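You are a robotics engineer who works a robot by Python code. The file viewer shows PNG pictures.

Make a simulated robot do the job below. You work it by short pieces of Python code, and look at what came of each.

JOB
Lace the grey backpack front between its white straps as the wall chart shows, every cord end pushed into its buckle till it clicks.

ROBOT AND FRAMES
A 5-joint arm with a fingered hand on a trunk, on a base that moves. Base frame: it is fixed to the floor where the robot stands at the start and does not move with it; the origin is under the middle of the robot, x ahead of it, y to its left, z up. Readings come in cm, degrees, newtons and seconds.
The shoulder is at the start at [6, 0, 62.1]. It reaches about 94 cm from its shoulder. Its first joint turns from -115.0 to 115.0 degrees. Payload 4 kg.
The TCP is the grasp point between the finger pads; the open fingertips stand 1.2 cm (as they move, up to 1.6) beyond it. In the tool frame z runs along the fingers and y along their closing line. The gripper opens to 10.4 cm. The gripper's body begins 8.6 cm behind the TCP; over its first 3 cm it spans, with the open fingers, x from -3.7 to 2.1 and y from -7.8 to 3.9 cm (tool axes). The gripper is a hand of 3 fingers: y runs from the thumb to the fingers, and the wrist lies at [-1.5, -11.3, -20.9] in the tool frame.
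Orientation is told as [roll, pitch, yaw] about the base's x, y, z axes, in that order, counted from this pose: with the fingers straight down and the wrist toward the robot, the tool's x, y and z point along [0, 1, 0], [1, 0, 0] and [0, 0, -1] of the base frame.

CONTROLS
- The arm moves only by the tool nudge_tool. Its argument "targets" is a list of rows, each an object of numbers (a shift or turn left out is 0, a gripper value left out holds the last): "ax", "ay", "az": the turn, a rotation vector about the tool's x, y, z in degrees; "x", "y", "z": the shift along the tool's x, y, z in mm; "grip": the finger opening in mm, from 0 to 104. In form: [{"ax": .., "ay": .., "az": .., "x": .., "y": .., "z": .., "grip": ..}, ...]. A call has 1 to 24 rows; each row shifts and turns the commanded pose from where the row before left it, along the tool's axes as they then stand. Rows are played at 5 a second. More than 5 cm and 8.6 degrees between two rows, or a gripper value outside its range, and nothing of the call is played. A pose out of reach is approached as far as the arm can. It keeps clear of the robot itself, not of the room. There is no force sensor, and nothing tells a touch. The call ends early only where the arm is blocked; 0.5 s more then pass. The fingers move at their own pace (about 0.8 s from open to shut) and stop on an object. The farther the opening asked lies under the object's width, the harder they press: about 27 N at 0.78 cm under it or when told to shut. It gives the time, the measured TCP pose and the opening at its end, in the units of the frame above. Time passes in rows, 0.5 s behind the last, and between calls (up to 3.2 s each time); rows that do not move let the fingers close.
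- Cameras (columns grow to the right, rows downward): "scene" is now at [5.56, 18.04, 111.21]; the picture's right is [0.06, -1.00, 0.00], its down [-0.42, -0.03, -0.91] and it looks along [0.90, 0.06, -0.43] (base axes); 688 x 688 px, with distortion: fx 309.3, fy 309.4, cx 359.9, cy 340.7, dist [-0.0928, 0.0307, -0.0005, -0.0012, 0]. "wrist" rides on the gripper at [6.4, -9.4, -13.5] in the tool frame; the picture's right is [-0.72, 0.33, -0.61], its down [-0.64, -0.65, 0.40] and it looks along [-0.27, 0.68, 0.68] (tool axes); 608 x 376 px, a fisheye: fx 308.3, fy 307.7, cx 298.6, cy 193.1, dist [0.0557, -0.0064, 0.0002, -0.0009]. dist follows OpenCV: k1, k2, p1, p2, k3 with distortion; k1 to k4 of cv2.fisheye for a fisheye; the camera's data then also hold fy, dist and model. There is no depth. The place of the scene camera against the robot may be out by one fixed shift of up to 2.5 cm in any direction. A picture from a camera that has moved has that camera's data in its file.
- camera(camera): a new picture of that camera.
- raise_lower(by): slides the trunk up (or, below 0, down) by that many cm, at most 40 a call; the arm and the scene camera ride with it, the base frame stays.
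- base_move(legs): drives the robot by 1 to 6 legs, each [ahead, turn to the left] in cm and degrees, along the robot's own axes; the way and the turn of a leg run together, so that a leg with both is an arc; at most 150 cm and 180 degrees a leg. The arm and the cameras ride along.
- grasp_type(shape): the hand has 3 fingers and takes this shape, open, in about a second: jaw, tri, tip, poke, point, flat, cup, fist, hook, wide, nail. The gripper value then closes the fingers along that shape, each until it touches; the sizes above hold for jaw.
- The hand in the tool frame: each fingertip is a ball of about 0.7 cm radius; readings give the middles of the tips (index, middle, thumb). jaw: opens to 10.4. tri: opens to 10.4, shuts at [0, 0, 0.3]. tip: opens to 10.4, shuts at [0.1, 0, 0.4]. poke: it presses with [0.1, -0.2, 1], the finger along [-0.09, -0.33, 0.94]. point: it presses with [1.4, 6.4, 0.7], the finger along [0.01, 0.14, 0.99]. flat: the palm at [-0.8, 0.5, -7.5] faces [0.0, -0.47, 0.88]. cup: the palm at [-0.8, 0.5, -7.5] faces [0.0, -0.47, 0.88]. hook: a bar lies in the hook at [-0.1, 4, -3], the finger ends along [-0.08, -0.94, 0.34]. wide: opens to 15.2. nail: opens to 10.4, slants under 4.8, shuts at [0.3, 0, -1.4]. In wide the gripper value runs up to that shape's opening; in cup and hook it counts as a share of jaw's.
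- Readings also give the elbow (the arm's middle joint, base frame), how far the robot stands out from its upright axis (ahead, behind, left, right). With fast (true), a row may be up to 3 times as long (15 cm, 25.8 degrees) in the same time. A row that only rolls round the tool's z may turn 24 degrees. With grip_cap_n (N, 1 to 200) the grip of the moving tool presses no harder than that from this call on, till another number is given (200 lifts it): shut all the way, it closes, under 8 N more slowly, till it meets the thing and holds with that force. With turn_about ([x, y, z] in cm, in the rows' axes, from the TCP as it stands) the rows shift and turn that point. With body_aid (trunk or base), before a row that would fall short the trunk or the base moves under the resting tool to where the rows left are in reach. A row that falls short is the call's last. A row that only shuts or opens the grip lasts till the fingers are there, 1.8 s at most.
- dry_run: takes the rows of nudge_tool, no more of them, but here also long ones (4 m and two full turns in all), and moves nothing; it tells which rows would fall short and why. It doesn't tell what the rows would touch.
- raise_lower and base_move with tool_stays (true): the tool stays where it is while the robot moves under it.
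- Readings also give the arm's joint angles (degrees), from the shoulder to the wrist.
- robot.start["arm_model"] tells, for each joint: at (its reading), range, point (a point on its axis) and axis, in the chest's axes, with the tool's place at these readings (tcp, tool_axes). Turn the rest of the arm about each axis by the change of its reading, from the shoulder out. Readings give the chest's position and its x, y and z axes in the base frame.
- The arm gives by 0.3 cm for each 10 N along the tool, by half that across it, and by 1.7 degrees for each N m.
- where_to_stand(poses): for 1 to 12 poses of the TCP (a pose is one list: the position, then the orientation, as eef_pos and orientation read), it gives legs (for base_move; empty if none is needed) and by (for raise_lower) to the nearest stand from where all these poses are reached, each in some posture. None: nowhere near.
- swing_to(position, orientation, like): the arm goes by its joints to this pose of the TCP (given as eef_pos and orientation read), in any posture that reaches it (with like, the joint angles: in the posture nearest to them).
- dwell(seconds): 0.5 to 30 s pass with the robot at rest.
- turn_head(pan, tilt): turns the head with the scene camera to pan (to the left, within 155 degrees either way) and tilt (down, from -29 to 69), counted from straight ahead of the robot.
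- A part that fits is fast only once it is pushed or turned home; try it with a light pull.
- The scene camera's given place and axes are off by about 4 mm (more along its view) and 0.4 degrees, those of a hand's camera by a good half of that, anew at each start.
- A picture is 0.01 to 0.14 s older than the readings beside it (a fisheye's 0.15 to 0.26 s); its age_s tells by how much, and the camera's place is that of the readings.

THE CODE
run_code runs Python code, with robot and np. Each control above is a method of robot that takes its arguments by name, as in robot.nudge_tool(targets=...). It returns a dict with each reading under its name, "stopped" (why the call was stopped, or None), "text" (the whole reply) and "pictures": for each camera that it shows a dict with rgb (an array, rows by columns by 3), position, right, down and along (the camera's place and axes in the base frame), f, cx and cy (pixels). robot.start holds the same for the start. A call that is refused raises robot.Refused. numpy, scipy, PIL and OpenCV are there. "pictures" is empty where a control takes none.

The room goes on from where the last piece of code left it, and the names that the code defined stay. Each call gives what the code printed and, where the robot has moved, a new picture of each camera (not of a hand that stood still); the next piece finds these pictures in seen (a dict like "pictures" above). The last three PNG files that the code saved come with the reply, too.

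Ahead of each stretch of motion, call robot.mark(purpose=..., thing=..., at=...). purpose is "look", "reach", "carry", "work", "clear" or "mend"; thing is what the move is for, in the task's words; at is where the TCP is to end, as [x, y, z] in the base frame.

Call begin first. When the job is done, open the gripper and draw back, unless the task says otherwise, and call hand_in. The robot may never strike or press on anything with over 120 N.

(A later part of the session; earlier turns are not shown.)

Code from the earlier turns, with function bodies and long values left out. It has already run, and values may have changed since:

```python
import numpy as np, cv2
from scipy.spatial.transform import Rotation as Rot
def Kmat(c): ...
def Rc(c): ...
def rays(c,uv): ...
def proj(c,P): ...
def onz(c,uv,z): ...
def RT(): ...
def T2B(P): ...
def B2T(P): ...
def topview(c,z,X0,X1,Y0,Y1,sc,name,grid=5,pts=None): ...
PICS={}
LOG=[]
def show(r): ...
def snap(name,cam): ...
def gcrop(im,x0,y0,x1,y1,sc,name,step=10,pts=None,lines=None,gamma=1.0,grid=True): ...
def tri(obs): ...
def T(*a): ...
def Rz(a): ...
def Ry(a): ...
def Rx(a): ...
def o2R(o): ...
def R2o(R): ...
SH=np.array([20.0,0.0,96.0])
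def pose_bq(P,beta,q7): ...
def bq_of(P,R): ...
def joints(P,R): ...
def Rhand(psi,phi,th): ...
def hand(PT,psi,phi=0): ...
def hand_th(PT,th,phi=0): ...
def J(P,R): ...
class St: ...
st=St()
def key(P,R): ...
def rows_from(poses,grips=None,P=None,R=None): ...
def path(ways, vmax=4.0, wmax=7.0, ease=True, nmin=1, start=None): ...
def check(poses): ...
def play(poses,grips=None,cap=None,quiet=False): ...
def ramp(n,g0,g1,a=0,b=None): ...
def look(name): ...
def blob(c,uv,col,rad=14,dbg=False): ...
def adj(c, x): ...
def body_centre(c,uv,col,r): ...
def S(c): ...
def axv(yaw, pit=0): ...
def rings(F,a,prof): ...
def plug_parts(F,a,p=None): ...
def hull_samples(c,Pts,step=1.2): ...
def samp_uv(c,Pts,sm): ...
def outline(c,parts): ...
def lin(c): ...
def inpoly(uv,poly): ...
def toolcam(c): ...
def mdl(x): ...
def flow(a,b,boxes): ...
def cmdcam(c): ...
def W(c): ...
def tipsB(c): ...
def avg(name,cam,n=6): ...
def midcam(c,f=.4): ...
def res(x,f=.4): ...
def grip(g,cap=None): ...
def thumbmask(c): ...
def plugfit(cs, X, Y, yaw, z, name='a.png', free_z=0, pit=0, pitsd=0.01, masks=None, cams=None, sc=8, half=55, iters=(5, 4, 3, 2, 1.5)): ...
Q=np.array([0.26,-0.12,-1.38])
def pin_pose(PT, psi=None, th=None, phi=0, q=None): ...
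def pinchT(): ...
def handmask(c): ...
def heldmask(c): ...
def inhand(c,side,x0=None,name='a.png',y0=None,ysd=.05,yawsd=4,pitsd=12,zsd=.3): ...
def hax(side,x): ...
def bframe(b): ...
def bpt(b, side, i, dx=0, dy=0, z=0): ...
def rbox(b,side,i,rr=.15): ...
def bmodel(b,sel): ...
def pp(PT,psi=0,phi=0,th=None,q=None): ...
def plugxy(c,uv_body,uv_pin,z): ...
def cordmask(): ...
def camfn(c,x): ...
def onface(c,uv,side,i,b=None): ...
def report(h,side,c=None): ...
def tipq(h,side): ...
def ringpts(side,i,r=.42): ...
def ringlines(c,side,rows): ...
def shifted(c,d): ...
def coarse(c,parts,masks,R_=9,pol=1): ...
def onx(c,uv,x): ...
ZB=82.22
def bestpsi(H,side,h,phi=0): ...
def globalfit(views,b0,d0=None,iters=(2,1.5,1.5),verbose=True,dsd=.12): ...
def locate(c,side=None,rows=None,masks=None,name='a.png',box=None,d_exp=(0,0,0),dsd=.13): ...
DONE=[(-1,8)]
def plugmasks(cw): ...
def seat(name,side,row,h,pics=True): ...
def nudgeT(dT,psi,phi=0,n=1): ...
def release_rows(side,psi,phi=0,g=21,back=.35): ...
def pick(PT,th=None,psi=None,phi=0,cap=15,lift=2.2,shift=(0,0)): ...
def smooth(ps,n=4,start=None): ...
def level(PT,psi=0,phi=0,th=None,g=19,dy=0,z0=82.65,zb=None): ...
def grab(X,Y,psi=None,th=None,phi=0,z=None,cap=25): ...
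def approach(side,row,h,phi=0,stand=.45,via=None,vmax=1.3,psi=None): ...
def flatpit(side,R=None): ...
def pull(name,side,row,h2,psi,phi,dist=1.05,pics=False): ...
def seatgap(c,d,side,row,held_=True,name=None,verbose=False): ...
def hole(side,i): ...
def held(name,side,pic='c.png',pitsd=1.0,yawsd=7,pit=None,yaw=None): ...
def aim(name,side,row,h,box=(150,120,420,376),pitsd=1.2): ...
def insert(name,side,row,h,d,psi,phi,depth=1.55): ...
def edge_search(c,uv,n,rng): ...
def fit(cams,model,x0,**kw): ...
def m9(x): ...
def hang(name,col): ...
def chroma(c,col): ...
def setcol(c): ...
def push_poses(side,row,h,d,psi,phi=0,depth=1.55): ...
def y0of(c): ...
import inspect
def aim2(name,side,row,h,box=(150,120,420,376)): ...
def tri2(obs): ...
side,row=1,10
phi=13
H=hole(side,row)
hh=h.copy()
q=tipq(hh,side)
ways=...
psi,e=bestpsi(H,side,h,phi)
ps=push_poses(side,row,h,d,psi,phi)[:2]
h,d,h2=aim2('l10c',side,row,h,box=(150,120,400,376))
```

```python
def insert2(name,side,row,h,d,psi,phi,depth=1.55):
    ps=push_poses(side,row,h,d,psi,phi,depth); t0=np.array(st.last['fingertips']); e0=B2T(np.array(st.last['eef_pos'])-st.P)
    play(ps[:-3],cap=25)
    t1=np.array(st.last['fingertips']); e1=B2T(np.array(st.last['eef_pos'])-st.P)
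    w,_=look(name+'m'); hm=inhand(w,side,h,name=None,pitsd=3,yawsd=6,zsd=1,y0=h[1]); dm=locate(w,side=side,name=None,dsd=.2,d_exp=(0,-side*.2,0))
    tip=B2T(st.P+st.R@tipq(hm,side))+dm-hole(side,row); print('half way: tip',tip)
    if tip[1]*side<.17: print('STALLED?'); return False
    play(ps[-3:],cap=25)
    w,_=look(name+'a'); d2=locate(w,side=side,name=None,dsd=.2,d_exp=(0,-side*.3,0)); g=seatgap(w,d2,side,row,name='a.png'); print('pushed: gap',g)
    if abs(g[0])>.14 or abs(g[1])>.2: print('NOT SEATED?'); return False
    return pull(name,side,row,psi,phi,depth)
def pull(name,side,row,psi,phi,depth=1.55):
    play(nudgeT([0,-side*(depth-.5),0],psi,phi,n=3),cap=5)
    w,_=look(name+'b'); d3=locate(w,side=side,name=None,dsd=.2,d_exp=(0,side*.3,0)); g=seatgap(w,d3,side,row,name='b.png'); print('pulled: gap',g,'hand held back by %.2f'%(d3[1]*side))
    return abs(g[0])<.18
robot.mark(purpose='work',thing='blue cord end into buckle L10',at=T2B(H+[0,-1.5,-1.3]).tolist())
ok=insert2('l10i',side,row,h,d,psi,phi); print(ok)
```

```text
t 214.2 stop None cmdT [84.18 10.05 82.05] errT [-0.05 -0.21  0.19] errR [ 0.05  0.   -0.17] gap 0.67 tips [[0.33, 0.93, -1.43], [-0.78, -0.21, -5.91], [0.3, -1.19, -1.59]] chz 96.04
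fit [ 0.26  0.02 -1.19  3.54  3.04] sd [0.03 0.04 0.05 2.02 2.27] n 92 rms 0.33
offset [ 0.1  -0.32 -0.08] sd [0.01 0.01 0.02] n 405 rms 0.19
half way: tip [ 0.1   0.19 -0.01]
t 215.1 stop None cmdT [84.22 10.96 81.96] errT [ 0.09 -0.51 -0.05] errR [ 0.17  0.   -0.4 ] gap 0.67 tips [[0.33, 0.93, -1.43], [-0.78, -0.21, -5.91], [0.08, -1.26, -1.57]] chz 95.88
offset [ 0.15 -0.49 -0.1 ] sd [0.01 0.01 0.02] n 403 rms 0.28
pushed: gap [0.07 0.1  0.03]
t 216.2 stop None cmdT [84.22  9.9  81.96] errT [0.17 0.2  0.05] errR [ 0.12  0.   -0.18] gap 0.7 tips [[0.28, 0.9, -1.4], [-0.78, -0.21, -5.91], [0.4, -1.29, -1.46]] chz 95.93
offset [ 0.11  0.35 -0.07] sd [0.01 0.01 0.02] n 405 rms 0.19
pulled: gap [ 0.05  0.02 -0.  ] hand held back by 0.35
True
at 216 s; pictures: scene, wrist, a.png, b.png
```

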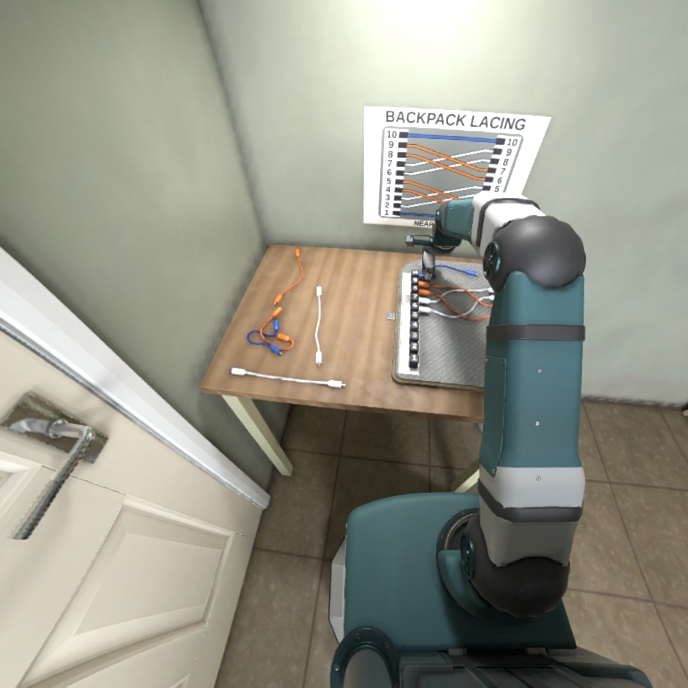

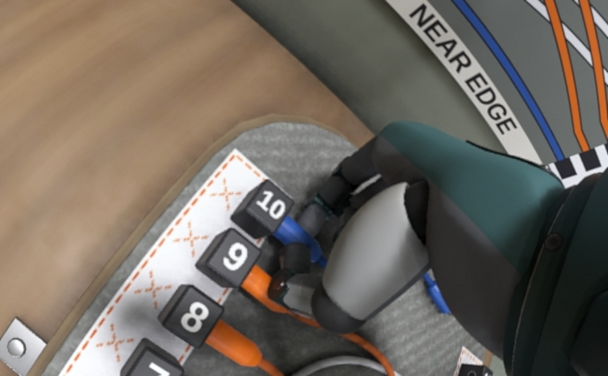

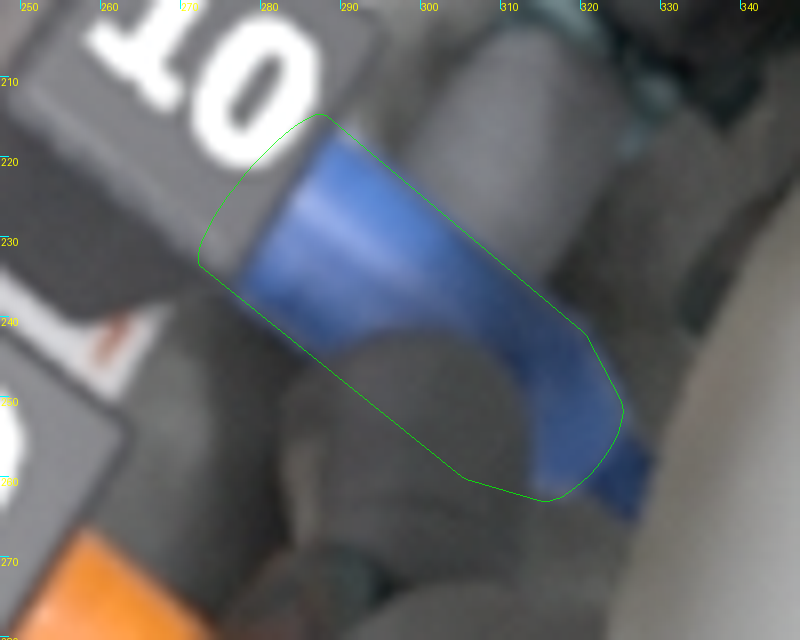

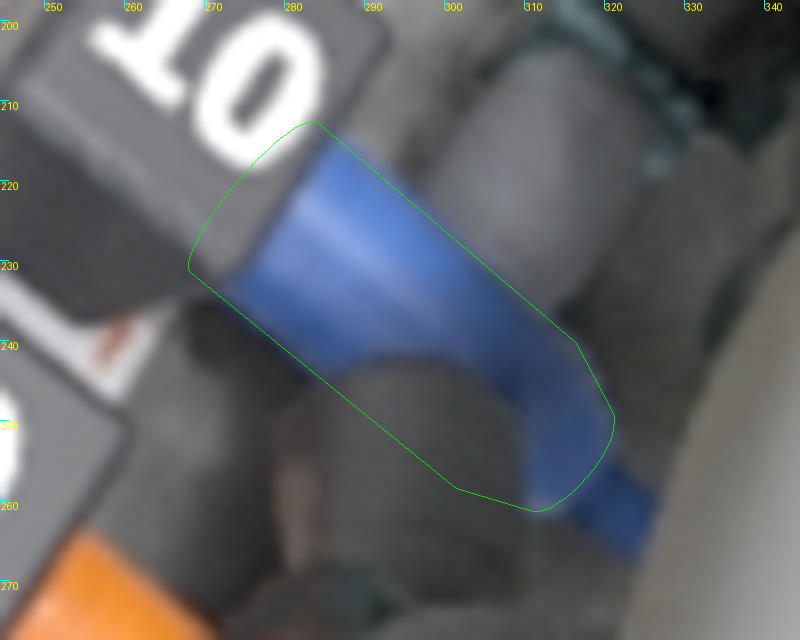

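```python
DONE.append((1,10))
x=plugfit([PICS['sl10ib']],88.9,-3.2,-103,82.17,name=None); print(x)
hn=np.array([.15,-.12,-1.25,3,6.])
for pit in (3,5,7):
    hn[4]=pit; ps_,e=bestpsi(hole(-1,10),-1,hn,13); print(pit,ps_,e, pin_pose(hole(-1,10),psi=ps_,phi=13,q=tipq(hn,-1))[2])
print([ (p_,round(pin_pose((x[0],x[1],ZB),psi=p_,phi=0)[2],1)) for p_ in (-6,-3,0)])
robot.mark(purpose='clear',thing='blue cord end in buckle L10',at=T2B([84.6,10,84.5]).tolist())
ps,gs,p0=release_rows(side,psi,phi,g=19)
up=path([pp(p0+[.2,-.4,2.2],psi=psi,phi=phi)],start=ps[-1],vmax=1.2,ease=False)
play(ps+up,gs+[None]*len(up),cap=25)
X,Y=x[:2]; psi,phi=-2,0
robot.mark(purpose='reach',thing='blue cord, end for buckle R10',at=T2B([X,Y,ZB-1.4]).tolist())
ps=path([pp((86.5,4,86.5),psi=0,phi=7),pp((X,Y,85),psi=psi,phi=phi)],vmax=3.2)
play(ps,ramp(len(ps),19,24))
side,row=-1,10
w,s=look('r10v'); x=plugfit([w],X,Y,x[2],82.17); print(x)
```

```text
fit [  88.97   -3.14 -101.92   82.17    0.  ] sd [0.09 0.11 6.32 0.   0.01] n 25 rms 0.06
[  88.97   -3.14 -101.92   82.17    0.  ]
3 -2.8196660078728883 0.16385115116482168 -3.540097026122379
5 -1.8263506894729582 1.7694133660571485 -4.031134317461308
7 -0.8352032289705684 3.370881851683937 -4.524563230994686
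[(-6, 0.0), (-3, -2.1), (0, -4.3)]
t 217.7 stop None cmdT [84.42  9.85 84.16] errT [ 0.07 -0.14  0.09] errR [ 0.24 -0.09 -0.31] gap 1.87 tips [[0.21, 1.66, -1.41], [-0.8, -0.25, -4.82], [0.38, -1.64, -1.45]] chz 95.92
t 219.4 stop None cmdT [89.08 -3.47 83.63] errT [-0.11  0.04 -0.03] errR [ 0.16 -0.01 -0.3 ] gap 2.36 tips [[0.15, 1.87, -1.31], [-0.86, -0.44, -4.69], [0.2, -2.04, -1.49]] chz 95.93
fit [  89.1    -3.2  -101.12   82.17   -0.  ] sd [0.01 0.02 0.95 0.   0.01] n 80 rms 0.33
[  89.1    -3.2  -101.12   82.17   -0.  ]
at 219 s; pictures: scene, wrist, a.png
```

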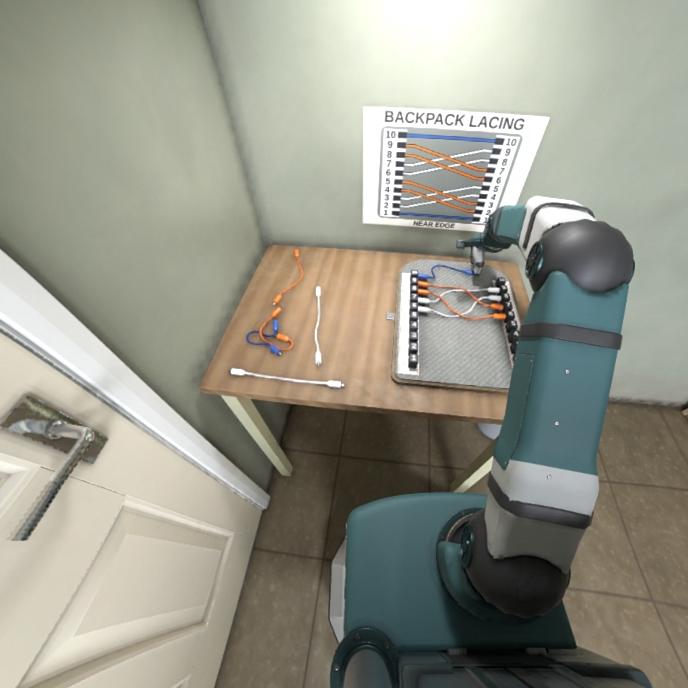

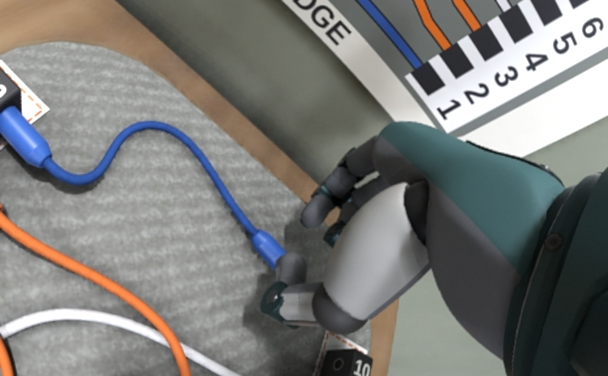

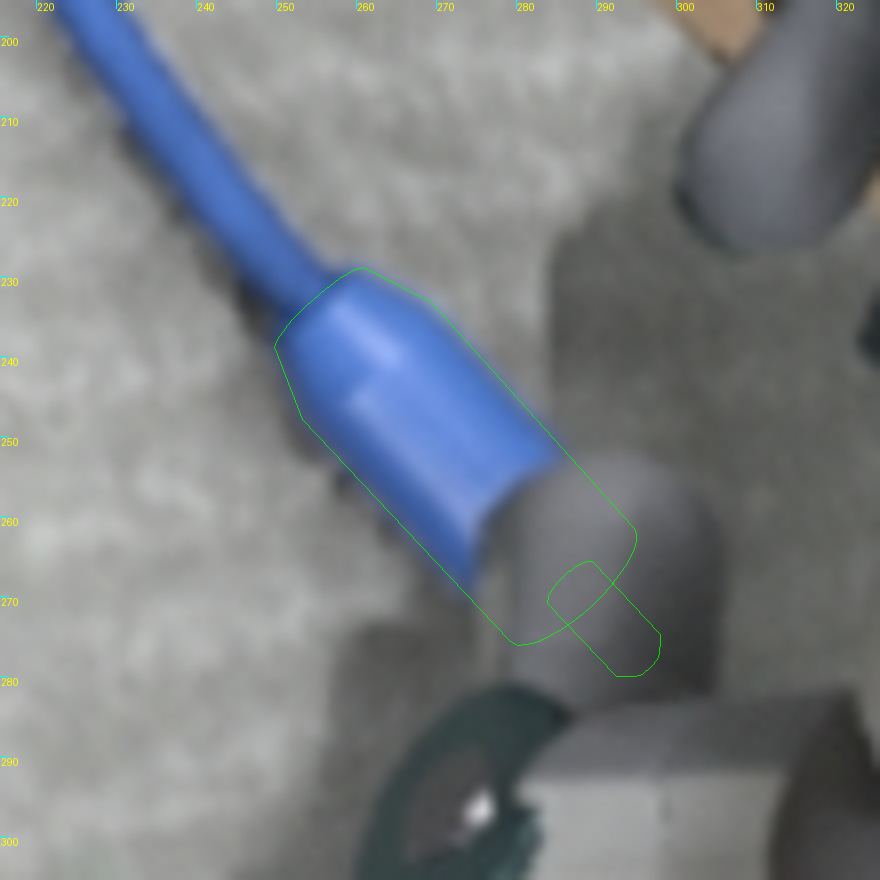

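```python
X,Y=89.1,-3.05
ps=path([pp((X,Y,ZB),psi=psi,phi=phi)],vmax=1.5)
play(ps+[ps[-1],ps[-1]],[None]*len(ps)+[0,0],cap=25)
h=held('r10h',side); print(h,st.pit)
phi=12; H=hole(side,row); hh=h.copy(); hh[3]=max(h[3],0)+2
psi,e=bestpsi(H,side,hh,phi); q=tipq(hh,side); print(psi,e)
robot.mark(purpose='carry',thing='blue cord, end for buckle R10',at=T2B(H+[0,2.8,-1.3]).tolist())
play(path([pp(H+[3.8,4.0,.0],psi=psi,phi=3,q=q),pp(H+[1.2,1.9,.3],psi=psi,phi=9,q=q),pp(H+[0,.95,.2],psi=psi,phi=phi,q=q),pp(H+[0,.5,.1],psi=psi,phi=phi,q=q)],vmax=1.5,wmax=5))
h,d,h2=aim2('r10b',side,row,h)
```

```text
t 221.1 stop None cmdT [89.21 -3.38 80.85] errT [-0.03 -0.02  0.21] errR [ 0.2  -0.11 -0.2 ] gap 1.15 tips [[0.24, 1.1, -1.43], [-0.86, -0.44, -4.69], [0.26, -1.5, -1.51]] chz 95.92
fit [ 0.2  -0.05 -1.26 -8.85  3.26] sd [0.03 0.04 0.05 1.1  0.96] n 94 rms 0.33
centre [89.16 -3.12 82.1 ] yaw -100.8 pitch -0.5 tip [88.71 -5.49 82.08]
[ 0.2  -0.05 -1.26 -8.85  3.26] 2.7995502890272794
-2.13468520339514 0.3989145617852618
t 222.8 stop None cmdT [84.43 -7.32 81.93] errT [-0.06 -0.08 -0.07] errR [ 0.14  0.39 -0.19] gap 0.67 tips [[0.39, 0.92, -1.36], [-0.78, -0.25, -5.95], [0.16, -1.18, -1.54]] chz 95.93
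fit [ 0.22 -0.07 -1.34  2.    2.1 ] sd [0.03 0.04 0.05 1.02 1.07] n 89 rms 0.31
offset [ 0.04  0.06 -0.04] sd [0.02 0.07 0.08] n 104 rms 0.22
tip-hole [0.05 0.6  0.19] yaw err 0.2 pitch 1.3
fit [ 0.2  -0.02 -1.28  3.53  3.77] sd [0.07 0.12 0.14 2.4  3.09] n 89 rms 0.23
free-fit tip minus fit tip [ 0.08 -0.03 -0.15]
at 223 s; pictures: scene, wrist, c.png, b.png, a.png
```

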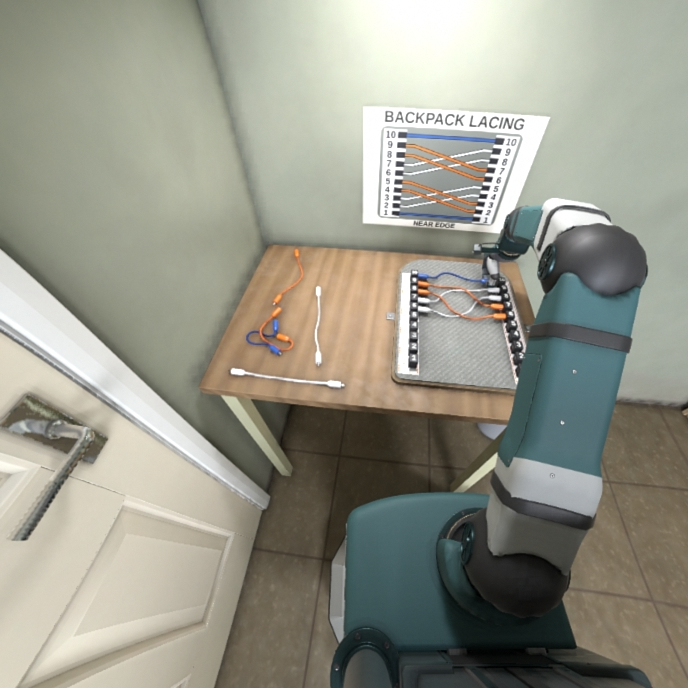

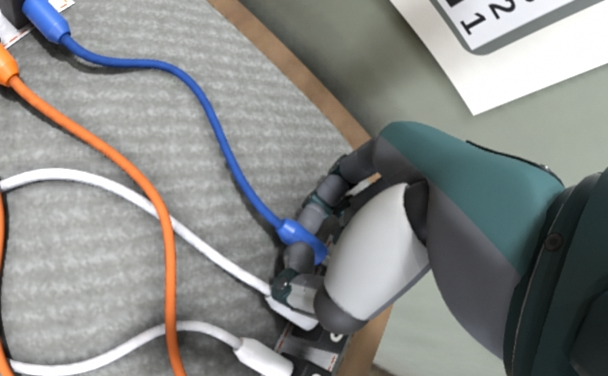

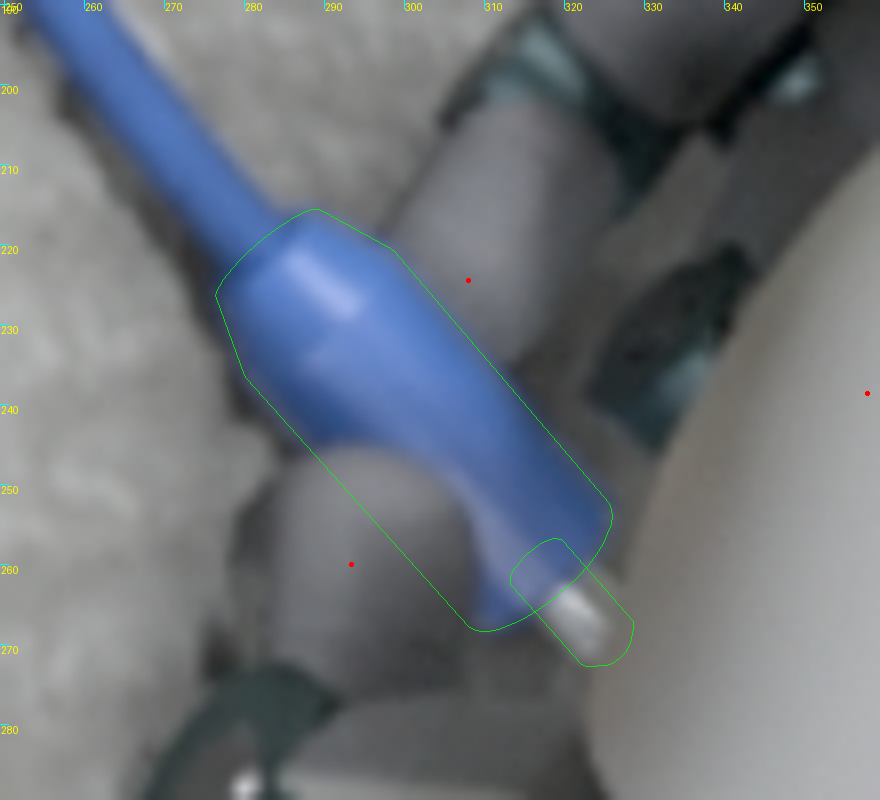

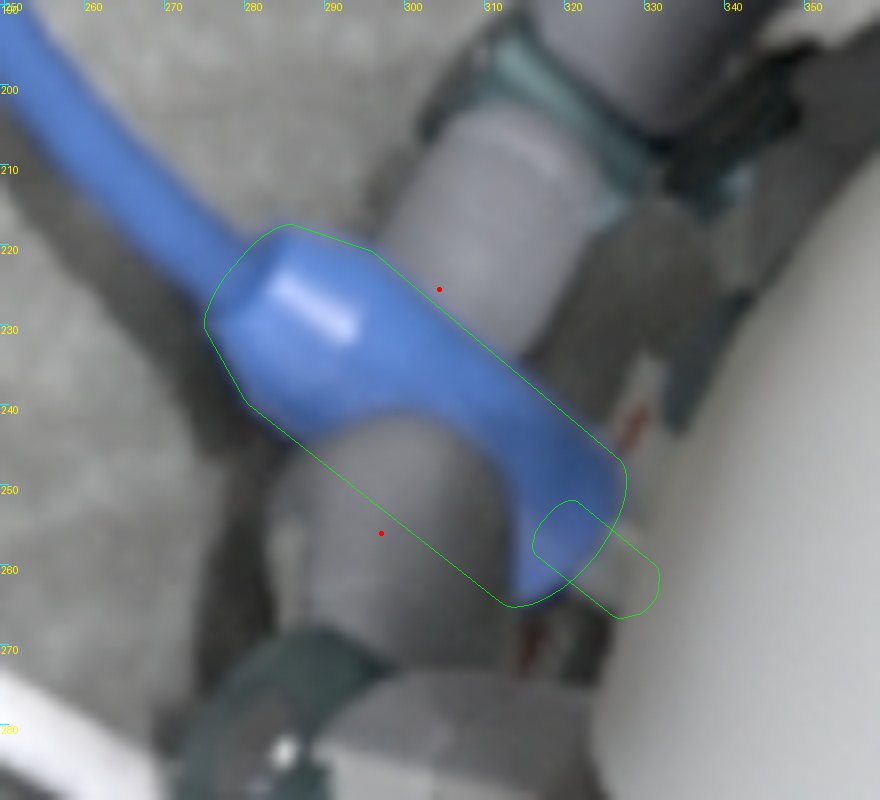

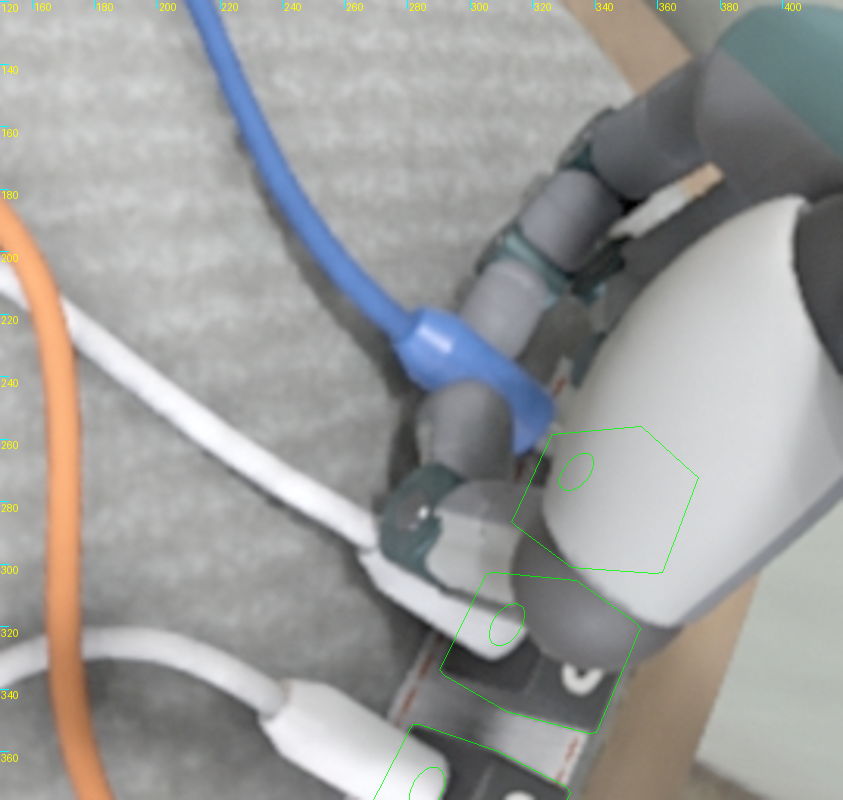

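```python
h=h*.75+h2*.25
robot.mark(purpose='work',thing='blue cord end into buckle R10',at=T2B(H+[0,1.5,-1.3]).tolist())
ok=insert('r10i',side,row,h,d,psi,phi,depth=1.5); print(ok)
```

```text
t 224.6 stop None cmdT [84.37 -9.36 81.78] errT [-0.04  0.3   0.2 ] errR [-0.06  0.3   0.25] gap 0.69 tips [[0.48, 0.9, -1.41], [-0.78, -0.25, -5.95], [0.39, -1.15, -1.6]] chz 96.02
offset [0.03 0.31 0.07] sd [0.01 0.06 0.08] n 115 rms 0.22
pushed: gap [-0.03  0.01  0.06]
t 225.7 stop None cmdT [84.37 -8.35 81.78] errT [-0.02 -0.34  0.14] errR [ 0.    0.4  -0.26] gap 0.77 tips [[0.39, 0.97, -1.46], [-0.78, -0.25, -5.95], [0.22, -1.3, -1.53]] chz 96.09
offset [ 0.01 -0.43  0.07] sd [0.02 0.07 0.09] n 113 rms 0.23
pulled: gap [-0.02 -0.05  0.  ] hand held back by 0.43
True
at 226 s; pictures: scene, wrist, a.png, b.png
```

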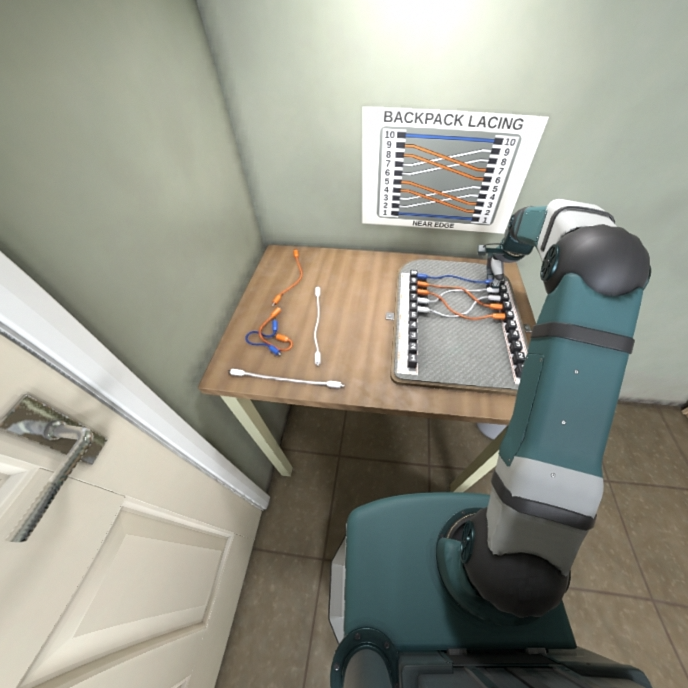

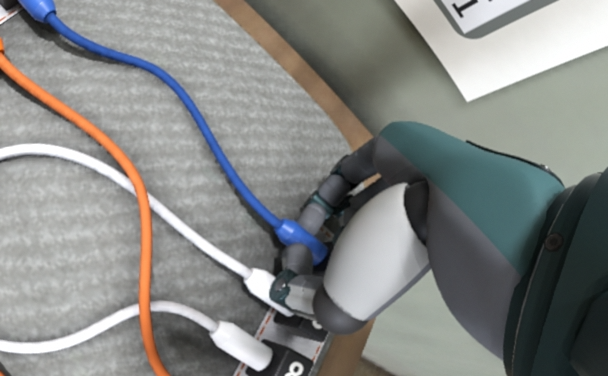

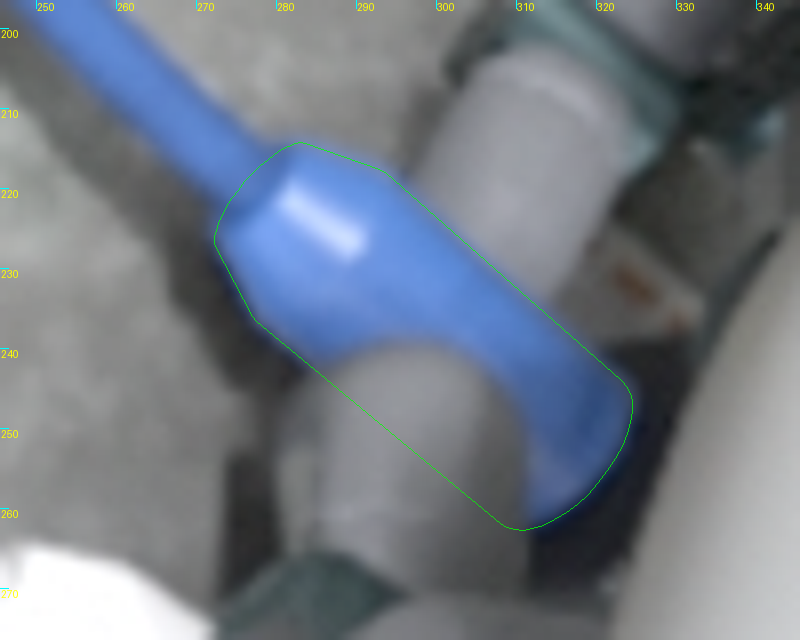

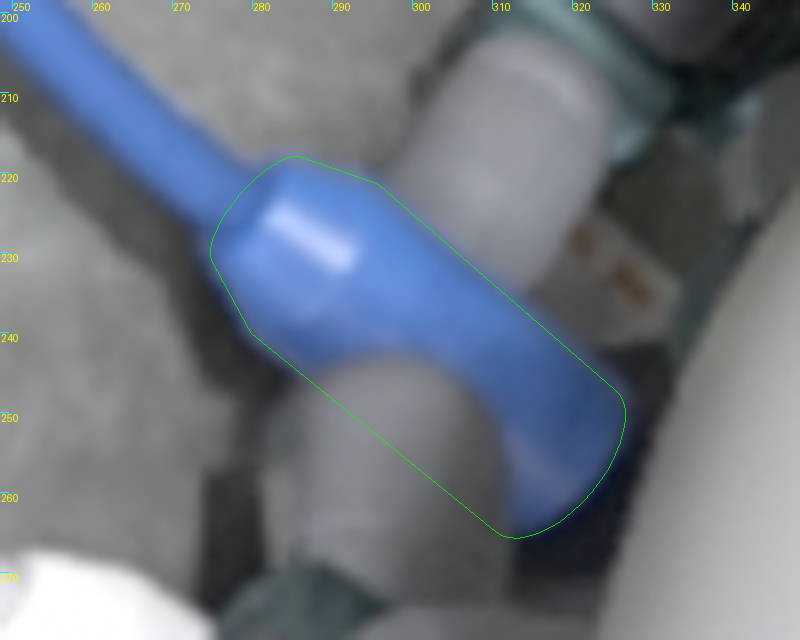

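```python
DONE.append((-1,10))
def angs(R):
    Rt=np.array([B2T(R[:,i]) for i in range(3)]).T
    return np.degrees(np.arcsin(Rt[2,0])),np.degrees(np.arcsin(Rt[2,1])),np.degrees(np.arctan2(Rt[1,0],Rt[0,0]))-90
for L in LOG:
    p=B2T(L['P']+L['R']@Q)
    if p[2]<82.35 and abs(angs(L['R'])[0])>12: print(L['t'],p,np.round(angs(L['R']),1),B2T(L['Pm']-L['P']))
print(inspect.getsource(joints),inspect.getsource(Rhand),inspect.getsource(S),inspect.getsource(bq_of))
SH0=SH.copy()
for z in (96,92,89,86):
    SH[2]=z; out=[]
    for sd_,rw in ((-1,3),(-1,2),(-1,1),(1,2),(1,1)):
        hn=np.array([.2,-.1,-1.3,-3*sd_,0]); P,R,o=pin_pose(hole(sd_,rw)-[0,sd_*2,0],psi=-3,phi=-4,q=tipq(hn,sd_)); j=J(P,R); out.append((round(o,1),None if j is None else np.round(j[[1,2,3]]).tolist()))
    print(z,out)
SH[:]=SH0
```

```text
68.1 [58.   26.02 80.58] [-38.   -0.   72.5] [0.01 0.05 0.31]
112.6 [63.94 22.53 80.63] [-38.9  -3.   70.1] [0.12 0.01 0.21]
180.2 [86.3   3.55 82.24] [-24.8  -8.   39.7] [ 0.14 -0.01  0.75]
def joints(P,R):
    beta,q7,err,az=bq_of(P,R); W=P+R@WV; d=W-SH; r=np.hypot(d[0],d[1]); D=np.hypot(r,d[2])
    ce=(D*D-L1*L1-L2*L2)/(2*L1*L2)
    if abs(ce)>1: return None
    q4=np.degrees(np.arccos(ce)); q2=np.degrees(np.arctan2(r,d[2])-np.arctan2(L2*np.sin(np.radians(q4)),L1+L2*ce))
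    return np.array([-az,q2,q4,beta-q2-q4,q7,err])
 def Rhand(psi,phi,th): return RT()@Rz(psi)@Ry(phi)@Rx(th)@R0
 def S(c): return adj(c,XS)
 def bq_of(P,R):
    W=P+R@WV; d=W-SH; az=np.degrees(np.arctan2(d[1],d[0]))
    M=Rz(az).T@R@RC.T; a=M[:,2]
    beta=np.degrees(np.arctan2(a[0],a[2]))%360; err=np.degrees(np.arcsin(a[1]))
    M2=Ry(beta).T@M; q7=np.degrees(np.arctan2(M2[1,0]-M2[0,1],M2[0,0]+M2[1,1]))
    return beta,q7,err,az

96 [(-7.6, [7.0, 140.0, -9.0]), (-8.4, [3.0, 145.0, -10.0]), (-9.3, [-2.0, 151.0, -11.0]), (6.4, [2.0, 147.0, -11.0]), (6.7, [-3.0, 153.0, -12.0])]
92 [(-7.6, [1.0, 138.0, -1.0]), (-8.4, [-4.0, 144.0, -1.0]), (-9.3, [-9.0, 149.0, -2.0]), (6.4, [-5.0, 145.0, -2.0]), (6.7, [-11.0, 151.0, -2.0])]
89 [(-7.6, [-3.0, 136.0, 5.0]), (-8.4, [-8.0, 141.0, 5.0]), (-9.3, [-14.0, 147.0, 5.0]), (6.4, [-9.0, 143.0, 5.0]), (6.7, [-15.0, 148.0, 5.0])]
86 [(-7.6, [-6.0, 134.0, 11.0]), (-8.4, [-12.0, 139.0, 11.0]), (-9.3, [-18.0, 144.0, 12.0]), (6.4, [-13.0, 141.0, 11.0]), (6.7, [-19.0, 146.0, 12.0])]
at 226 s; pictures: none, as the robot has not moved
```

```python
s=PICS['sr10ib']; setcol('w')
xw=plugfit([s],56,34.6,197,80.55,name=None); xw2=plugfit([s],77.5,39.1,12,80.55,name=None)
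topview(S(s),80.3,44,100,14,62,16,'t.png')
for bx in (20,12):
    SH[0]=bx
    for th in (-35,-40,-45):
        P,R,o=pin_pose((xw[0],xw[1],80.6),th=th); print(bx,th,round(o,1),np.round(J(P,R)),np.round(angs(R),1))
    for ps_ in (5,15):
        P,R,o=pin_pose((59,8,ZB),psi=ps_); print('set',ps_,round(o,1),np.round(J(P,R)))
SH[:]=SH0
```

```text
fit [ 55.98  34.69 192.17  80.55   0.  ] sd [0.1  0.05 2.39 0.   0.01] n 31 rms 0.15
fit [77.57 39.1  12.02 80.55 -0.  ] sd [0.18 0.07 3.91 0.   0.01] n 21 rms 0.13
20 -35 80.3 [-36.  18. 135. -21. -49.  -0.] [-35.    0.   80.3]
20 -40 83.8 [-37.  18. 137. -27. -54.   0.] [-40.    0.   83.8]
20 -45 86.8 [-37.  19. 138. -33. -59.   0.] [-45.    0.   86.8]
set 5 0.5 [  1.   4. 144.  -4.   1.  -0.]
set 15 -6.5 [  0.   4. 143.  -5. -11.  -0.]
12 -35 75.4 [-31.  25. 122. -16. -49.  -0.] [-35.    0.   75.4]
12 -40 78.8 [-32.  25. 124. -21. -54.   0.] [-40.    0.   78.8]
12 -45 81.8 [-32.  26. 126. -27. -59.   0.] [-45.    0.   81.8]
set 5 0.6 [  1.  14. 129.  -0.   1.  -0.]
set 15 -6.5 [  0.  14. 129.  -1. -11.  -0.]
at 226 s; pictures: t.png
```

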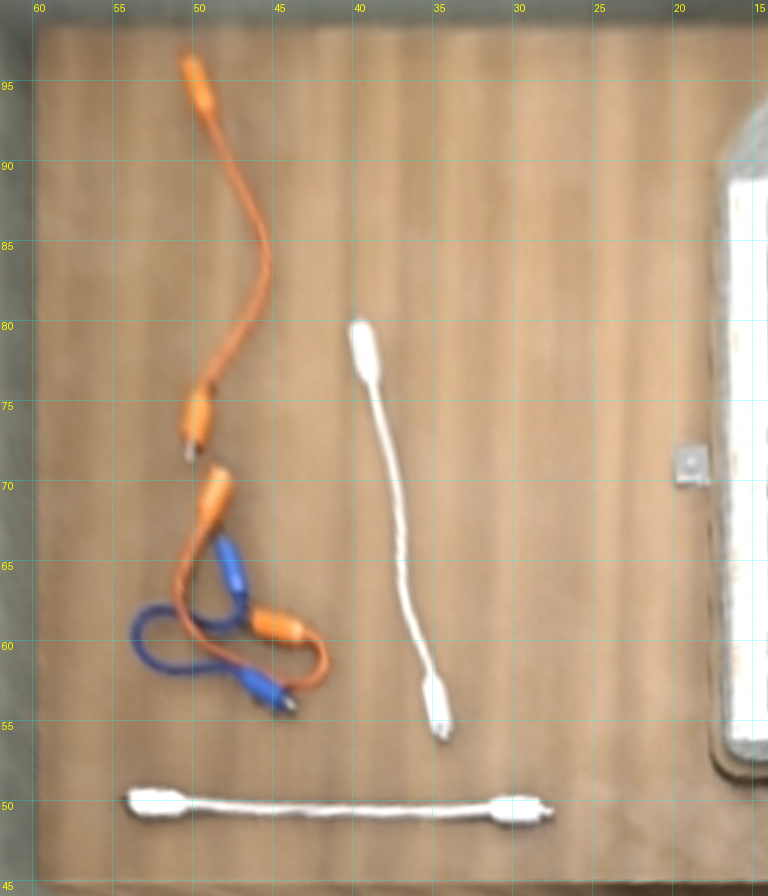

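```python
robot.mark(purpose='clear',thing='blue cord end in buckle R10',at=T2B([84,-6,87.5]).tolist())
ps,gs,p0=release_rows(side,psi,phi,g=19)
up=path([pp(p0+[.2,.4,2.4],psi=psi,phi=phi),pp((84,-4,89),psi=3,phi=8)],start=ps[-1],vmax=2,ease=False)
r0=play(ps+up,gs+[None]*len(up),cap=25)
robot.mark(purpose='reach',thing='white cord for L3 to R5',at=T2B([56,34.7,79.5]).tolist())
r1=robot.base_move(legs=[[-8,0]])
for r in (r0,r1): print(r['eef_pos'],r['orientation'],r['robot x, y, heading'],r['chest position'],r['joint angles'],r['stopped'],r['time_s'])
print(st.P, np.mean([L['chest'] for L in LOG[-40:]],0))
```

```text
t 227.6 stop None cmdT [83.95 -4.4  87.65] errT [-0.06 -0.18  0.05] errR [ 0.13  0.11 -0.32] gap 1.91 tips [[0.34, 1.71, -1.38], [-0.8, -0.38, -4.89], [0.3, -1.72, -1.45]] chz 96.08
[82.78, -14.34, 87.7] [-5.8, 8.1, -4.0] [14.05, 0.08, 0.2] [13.87, -0.09, 96.08] [13.4, 34.9, 0.0, 80.2, 0.0, 35.5, -11.8] None 227.6
[74.94, -14.24, 87.67] [-5.7, 8.1, -3.8] [6.18, 0.02, -0.2] [5.94, 0.08, 95.92] [13.4, 34.9, 0.0, 80.2, 0.0, 35.5, -11.8] None 228.9
[ 82.87 -14.17  87.65] [13.9   0.03 96.02]
at 229 s; pictures: scene, wrist
```

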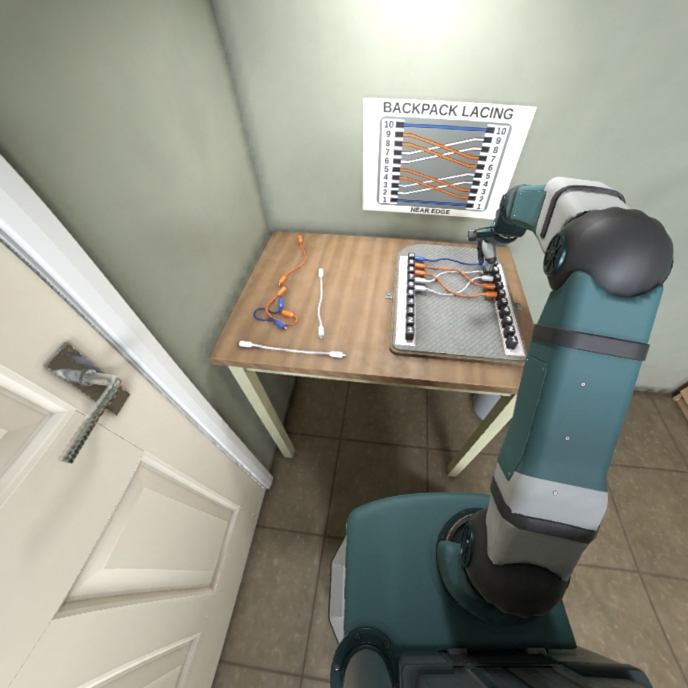

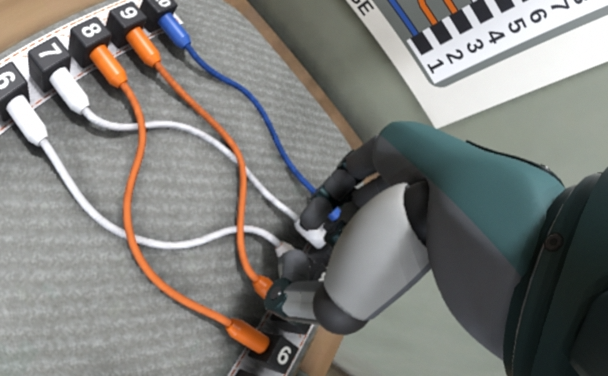

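```python
dB=np.array([-7.9,0,0]); st.P=st.P+dB; SH[:]=SH0+dB; st.last=r1
print(B2T(np.array(r1['eef_pos'])-st.P), B2T(Rot.from_matrix(o2R(r1['orientation'])@st.R.T).as_rotvec(degrees=True)))
w,s=look('base2')
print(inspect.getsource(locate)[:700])
d=locate(w,side=1,name='a.png',box=(0,0,400,376),dsd=.5)
d=locate(w,side=-1,name='b.png',box=(150,200,400,376),dsd=.5)
print(key(st.P,st.R),bq_of(st.P,st.R))
```

```text
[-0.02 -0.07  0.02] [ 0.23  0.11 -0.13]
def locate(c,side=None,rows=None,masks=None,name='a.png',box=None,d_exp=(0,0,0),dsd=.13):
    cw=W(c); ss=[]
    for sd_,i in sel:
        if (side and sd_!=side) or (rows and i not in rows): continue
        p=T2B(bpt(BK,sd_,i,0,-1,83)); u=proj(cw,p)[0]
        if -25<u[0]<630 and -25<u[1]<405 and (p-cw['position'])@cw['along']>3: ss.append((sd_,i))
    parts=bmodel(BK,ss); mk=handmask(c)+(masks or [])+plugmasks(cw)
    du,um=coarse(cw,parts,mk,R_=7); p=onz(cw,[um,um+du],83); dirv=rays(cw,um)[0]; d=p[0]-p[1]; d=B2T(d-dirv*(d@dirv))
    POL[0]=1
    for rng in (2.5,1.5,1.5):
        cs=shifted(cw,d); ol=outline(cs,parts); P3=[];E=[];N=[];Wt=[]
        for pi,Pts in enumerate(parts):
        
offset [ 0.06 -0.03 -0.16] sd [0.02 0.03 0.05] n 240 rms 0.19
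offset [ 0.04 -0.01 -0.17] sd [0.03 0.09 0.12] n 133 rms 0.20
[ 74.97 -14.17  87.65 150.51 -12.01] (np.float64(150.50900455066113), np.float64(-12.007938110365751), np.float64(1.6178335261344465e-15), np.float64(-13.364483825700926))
at 229 s; pictures: a.png, b.png
```

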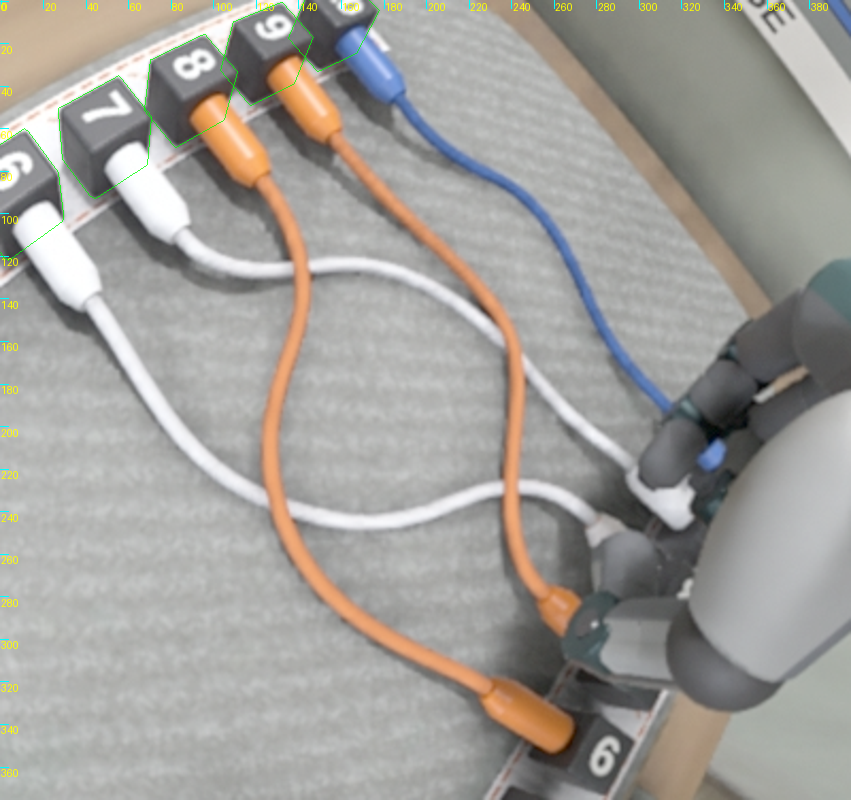

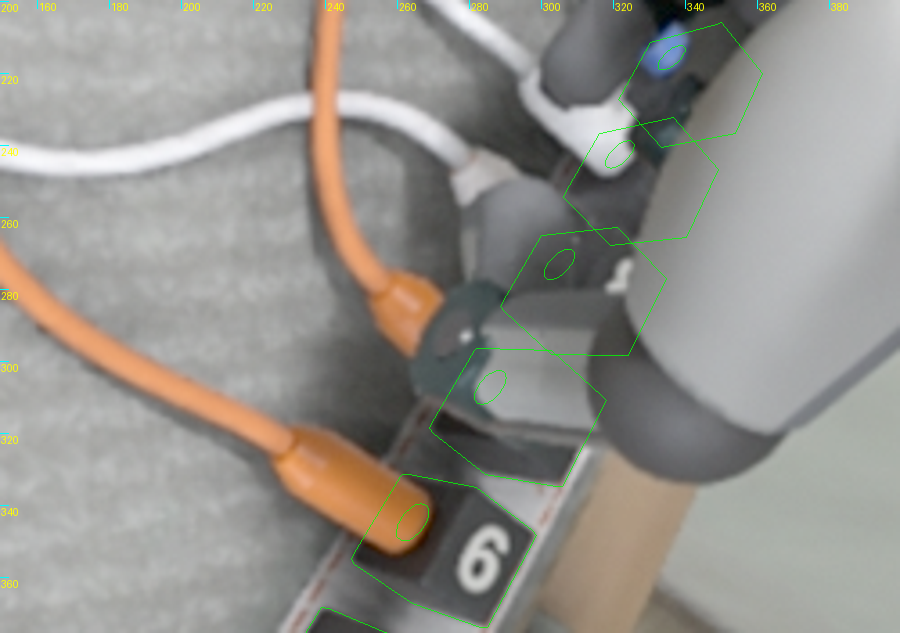

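```python
X,Y=56.0,34.7; th=-41
robot.mark(purpose='reach',thing='white cord for L3 to R5',at=T2B([X,Y,79.5]).tolist())
ps=path([pp((67,14,90),psi=35,phi=2),pp((58,30.5,88),th=-36,phi=-1),pp((X,Y,83.8),th=th,phi=-2)],vmax=4.2,wmax=8); print(len(ps))
play(ps,ramp(len(ps),19,26))
w,s=look('wcv'); x=plugfit([w],X,Y,192,80.55); print(x,angs(st.R))
```

```text
13
t 231.9 stop None cmdT [57.11 34.63 82.93] errT [0.08 0.02 0.19] errR [ 0.1  -0.02 -0.07] gap 2.6 tips [[0.19, 1.96, -1.42], [-0.8, -0.38, -4.89], [0.16, -2.09, -1.56]] chz 95.92
fit [ 55.65  34.66 193.49  80.55   0.  ] sd [0.03 0.01 0.57 0.   0.01] n 96 rms 0.39
[ 55.65  34.66 193.49  80.55   0.  ] (np.float64(-40.96966622823244), np.float64(2.0000000000000133), np.float64(76.72929304050126))
at 232 s; pictures: scene, wrist, a.png
```

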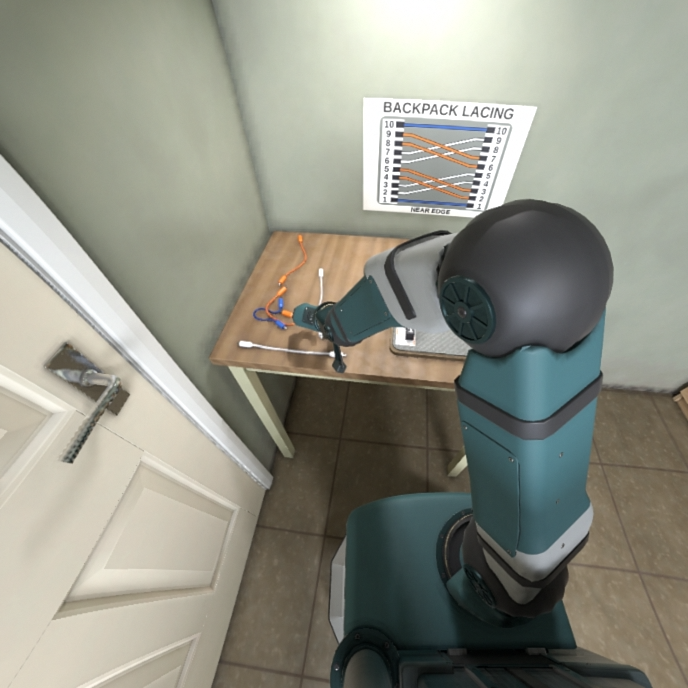

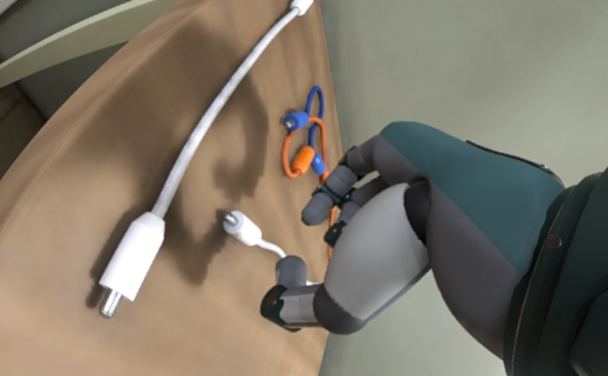

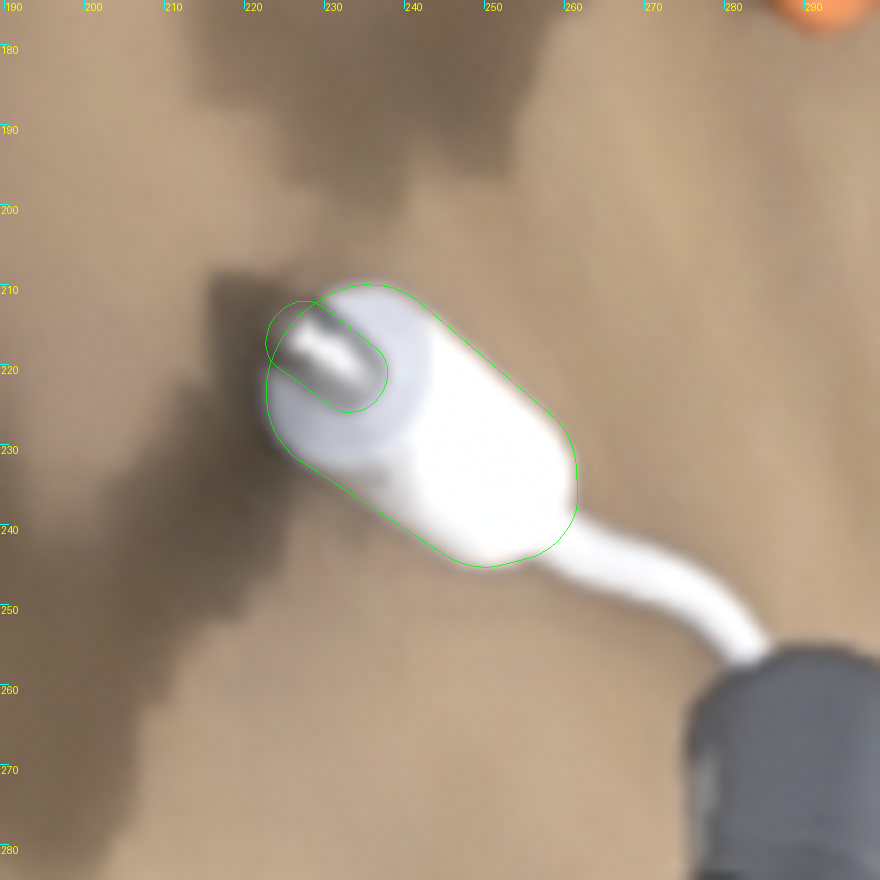

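```python
X,Y=55.9,34.7
ps=path([pp((X,Y,80.62),th=th,phi=-2)],vmax=1.5)
play(ps+[ps[-1]]*3,[None]*len(ps)+[0,0,0],cap=20)
side=1; h=held('wch',side,yaw=-8); print(h,st.pit)
```

```text
t 234.5 stop None cmdT [57.01 34.63 79.75] errT [0.06 0.13 0.22] errR [ 0.14  0.18 -0.12] gap 0.83 tips [[0.34, 1.01, -1.26], [-0.79, -0.28, -5.21], [0.29, -1.26, -1.58]] chz 95.92
fit [  0.57  -0.08  -1.5   -3.74 -40.96] sd [0.03 0.04 0.05 1.82 0.67] n 86 rms 0.2
centre [55.6  34.81 80.51] yaw 171.4 pitch -0.1 tip [53.23 35.17 80.51]
[  0.57  -0.08  -1.5   -3.74 -40.96] -41.00000000000001
at 234 s; pictures: scene, wrist, c.png
```

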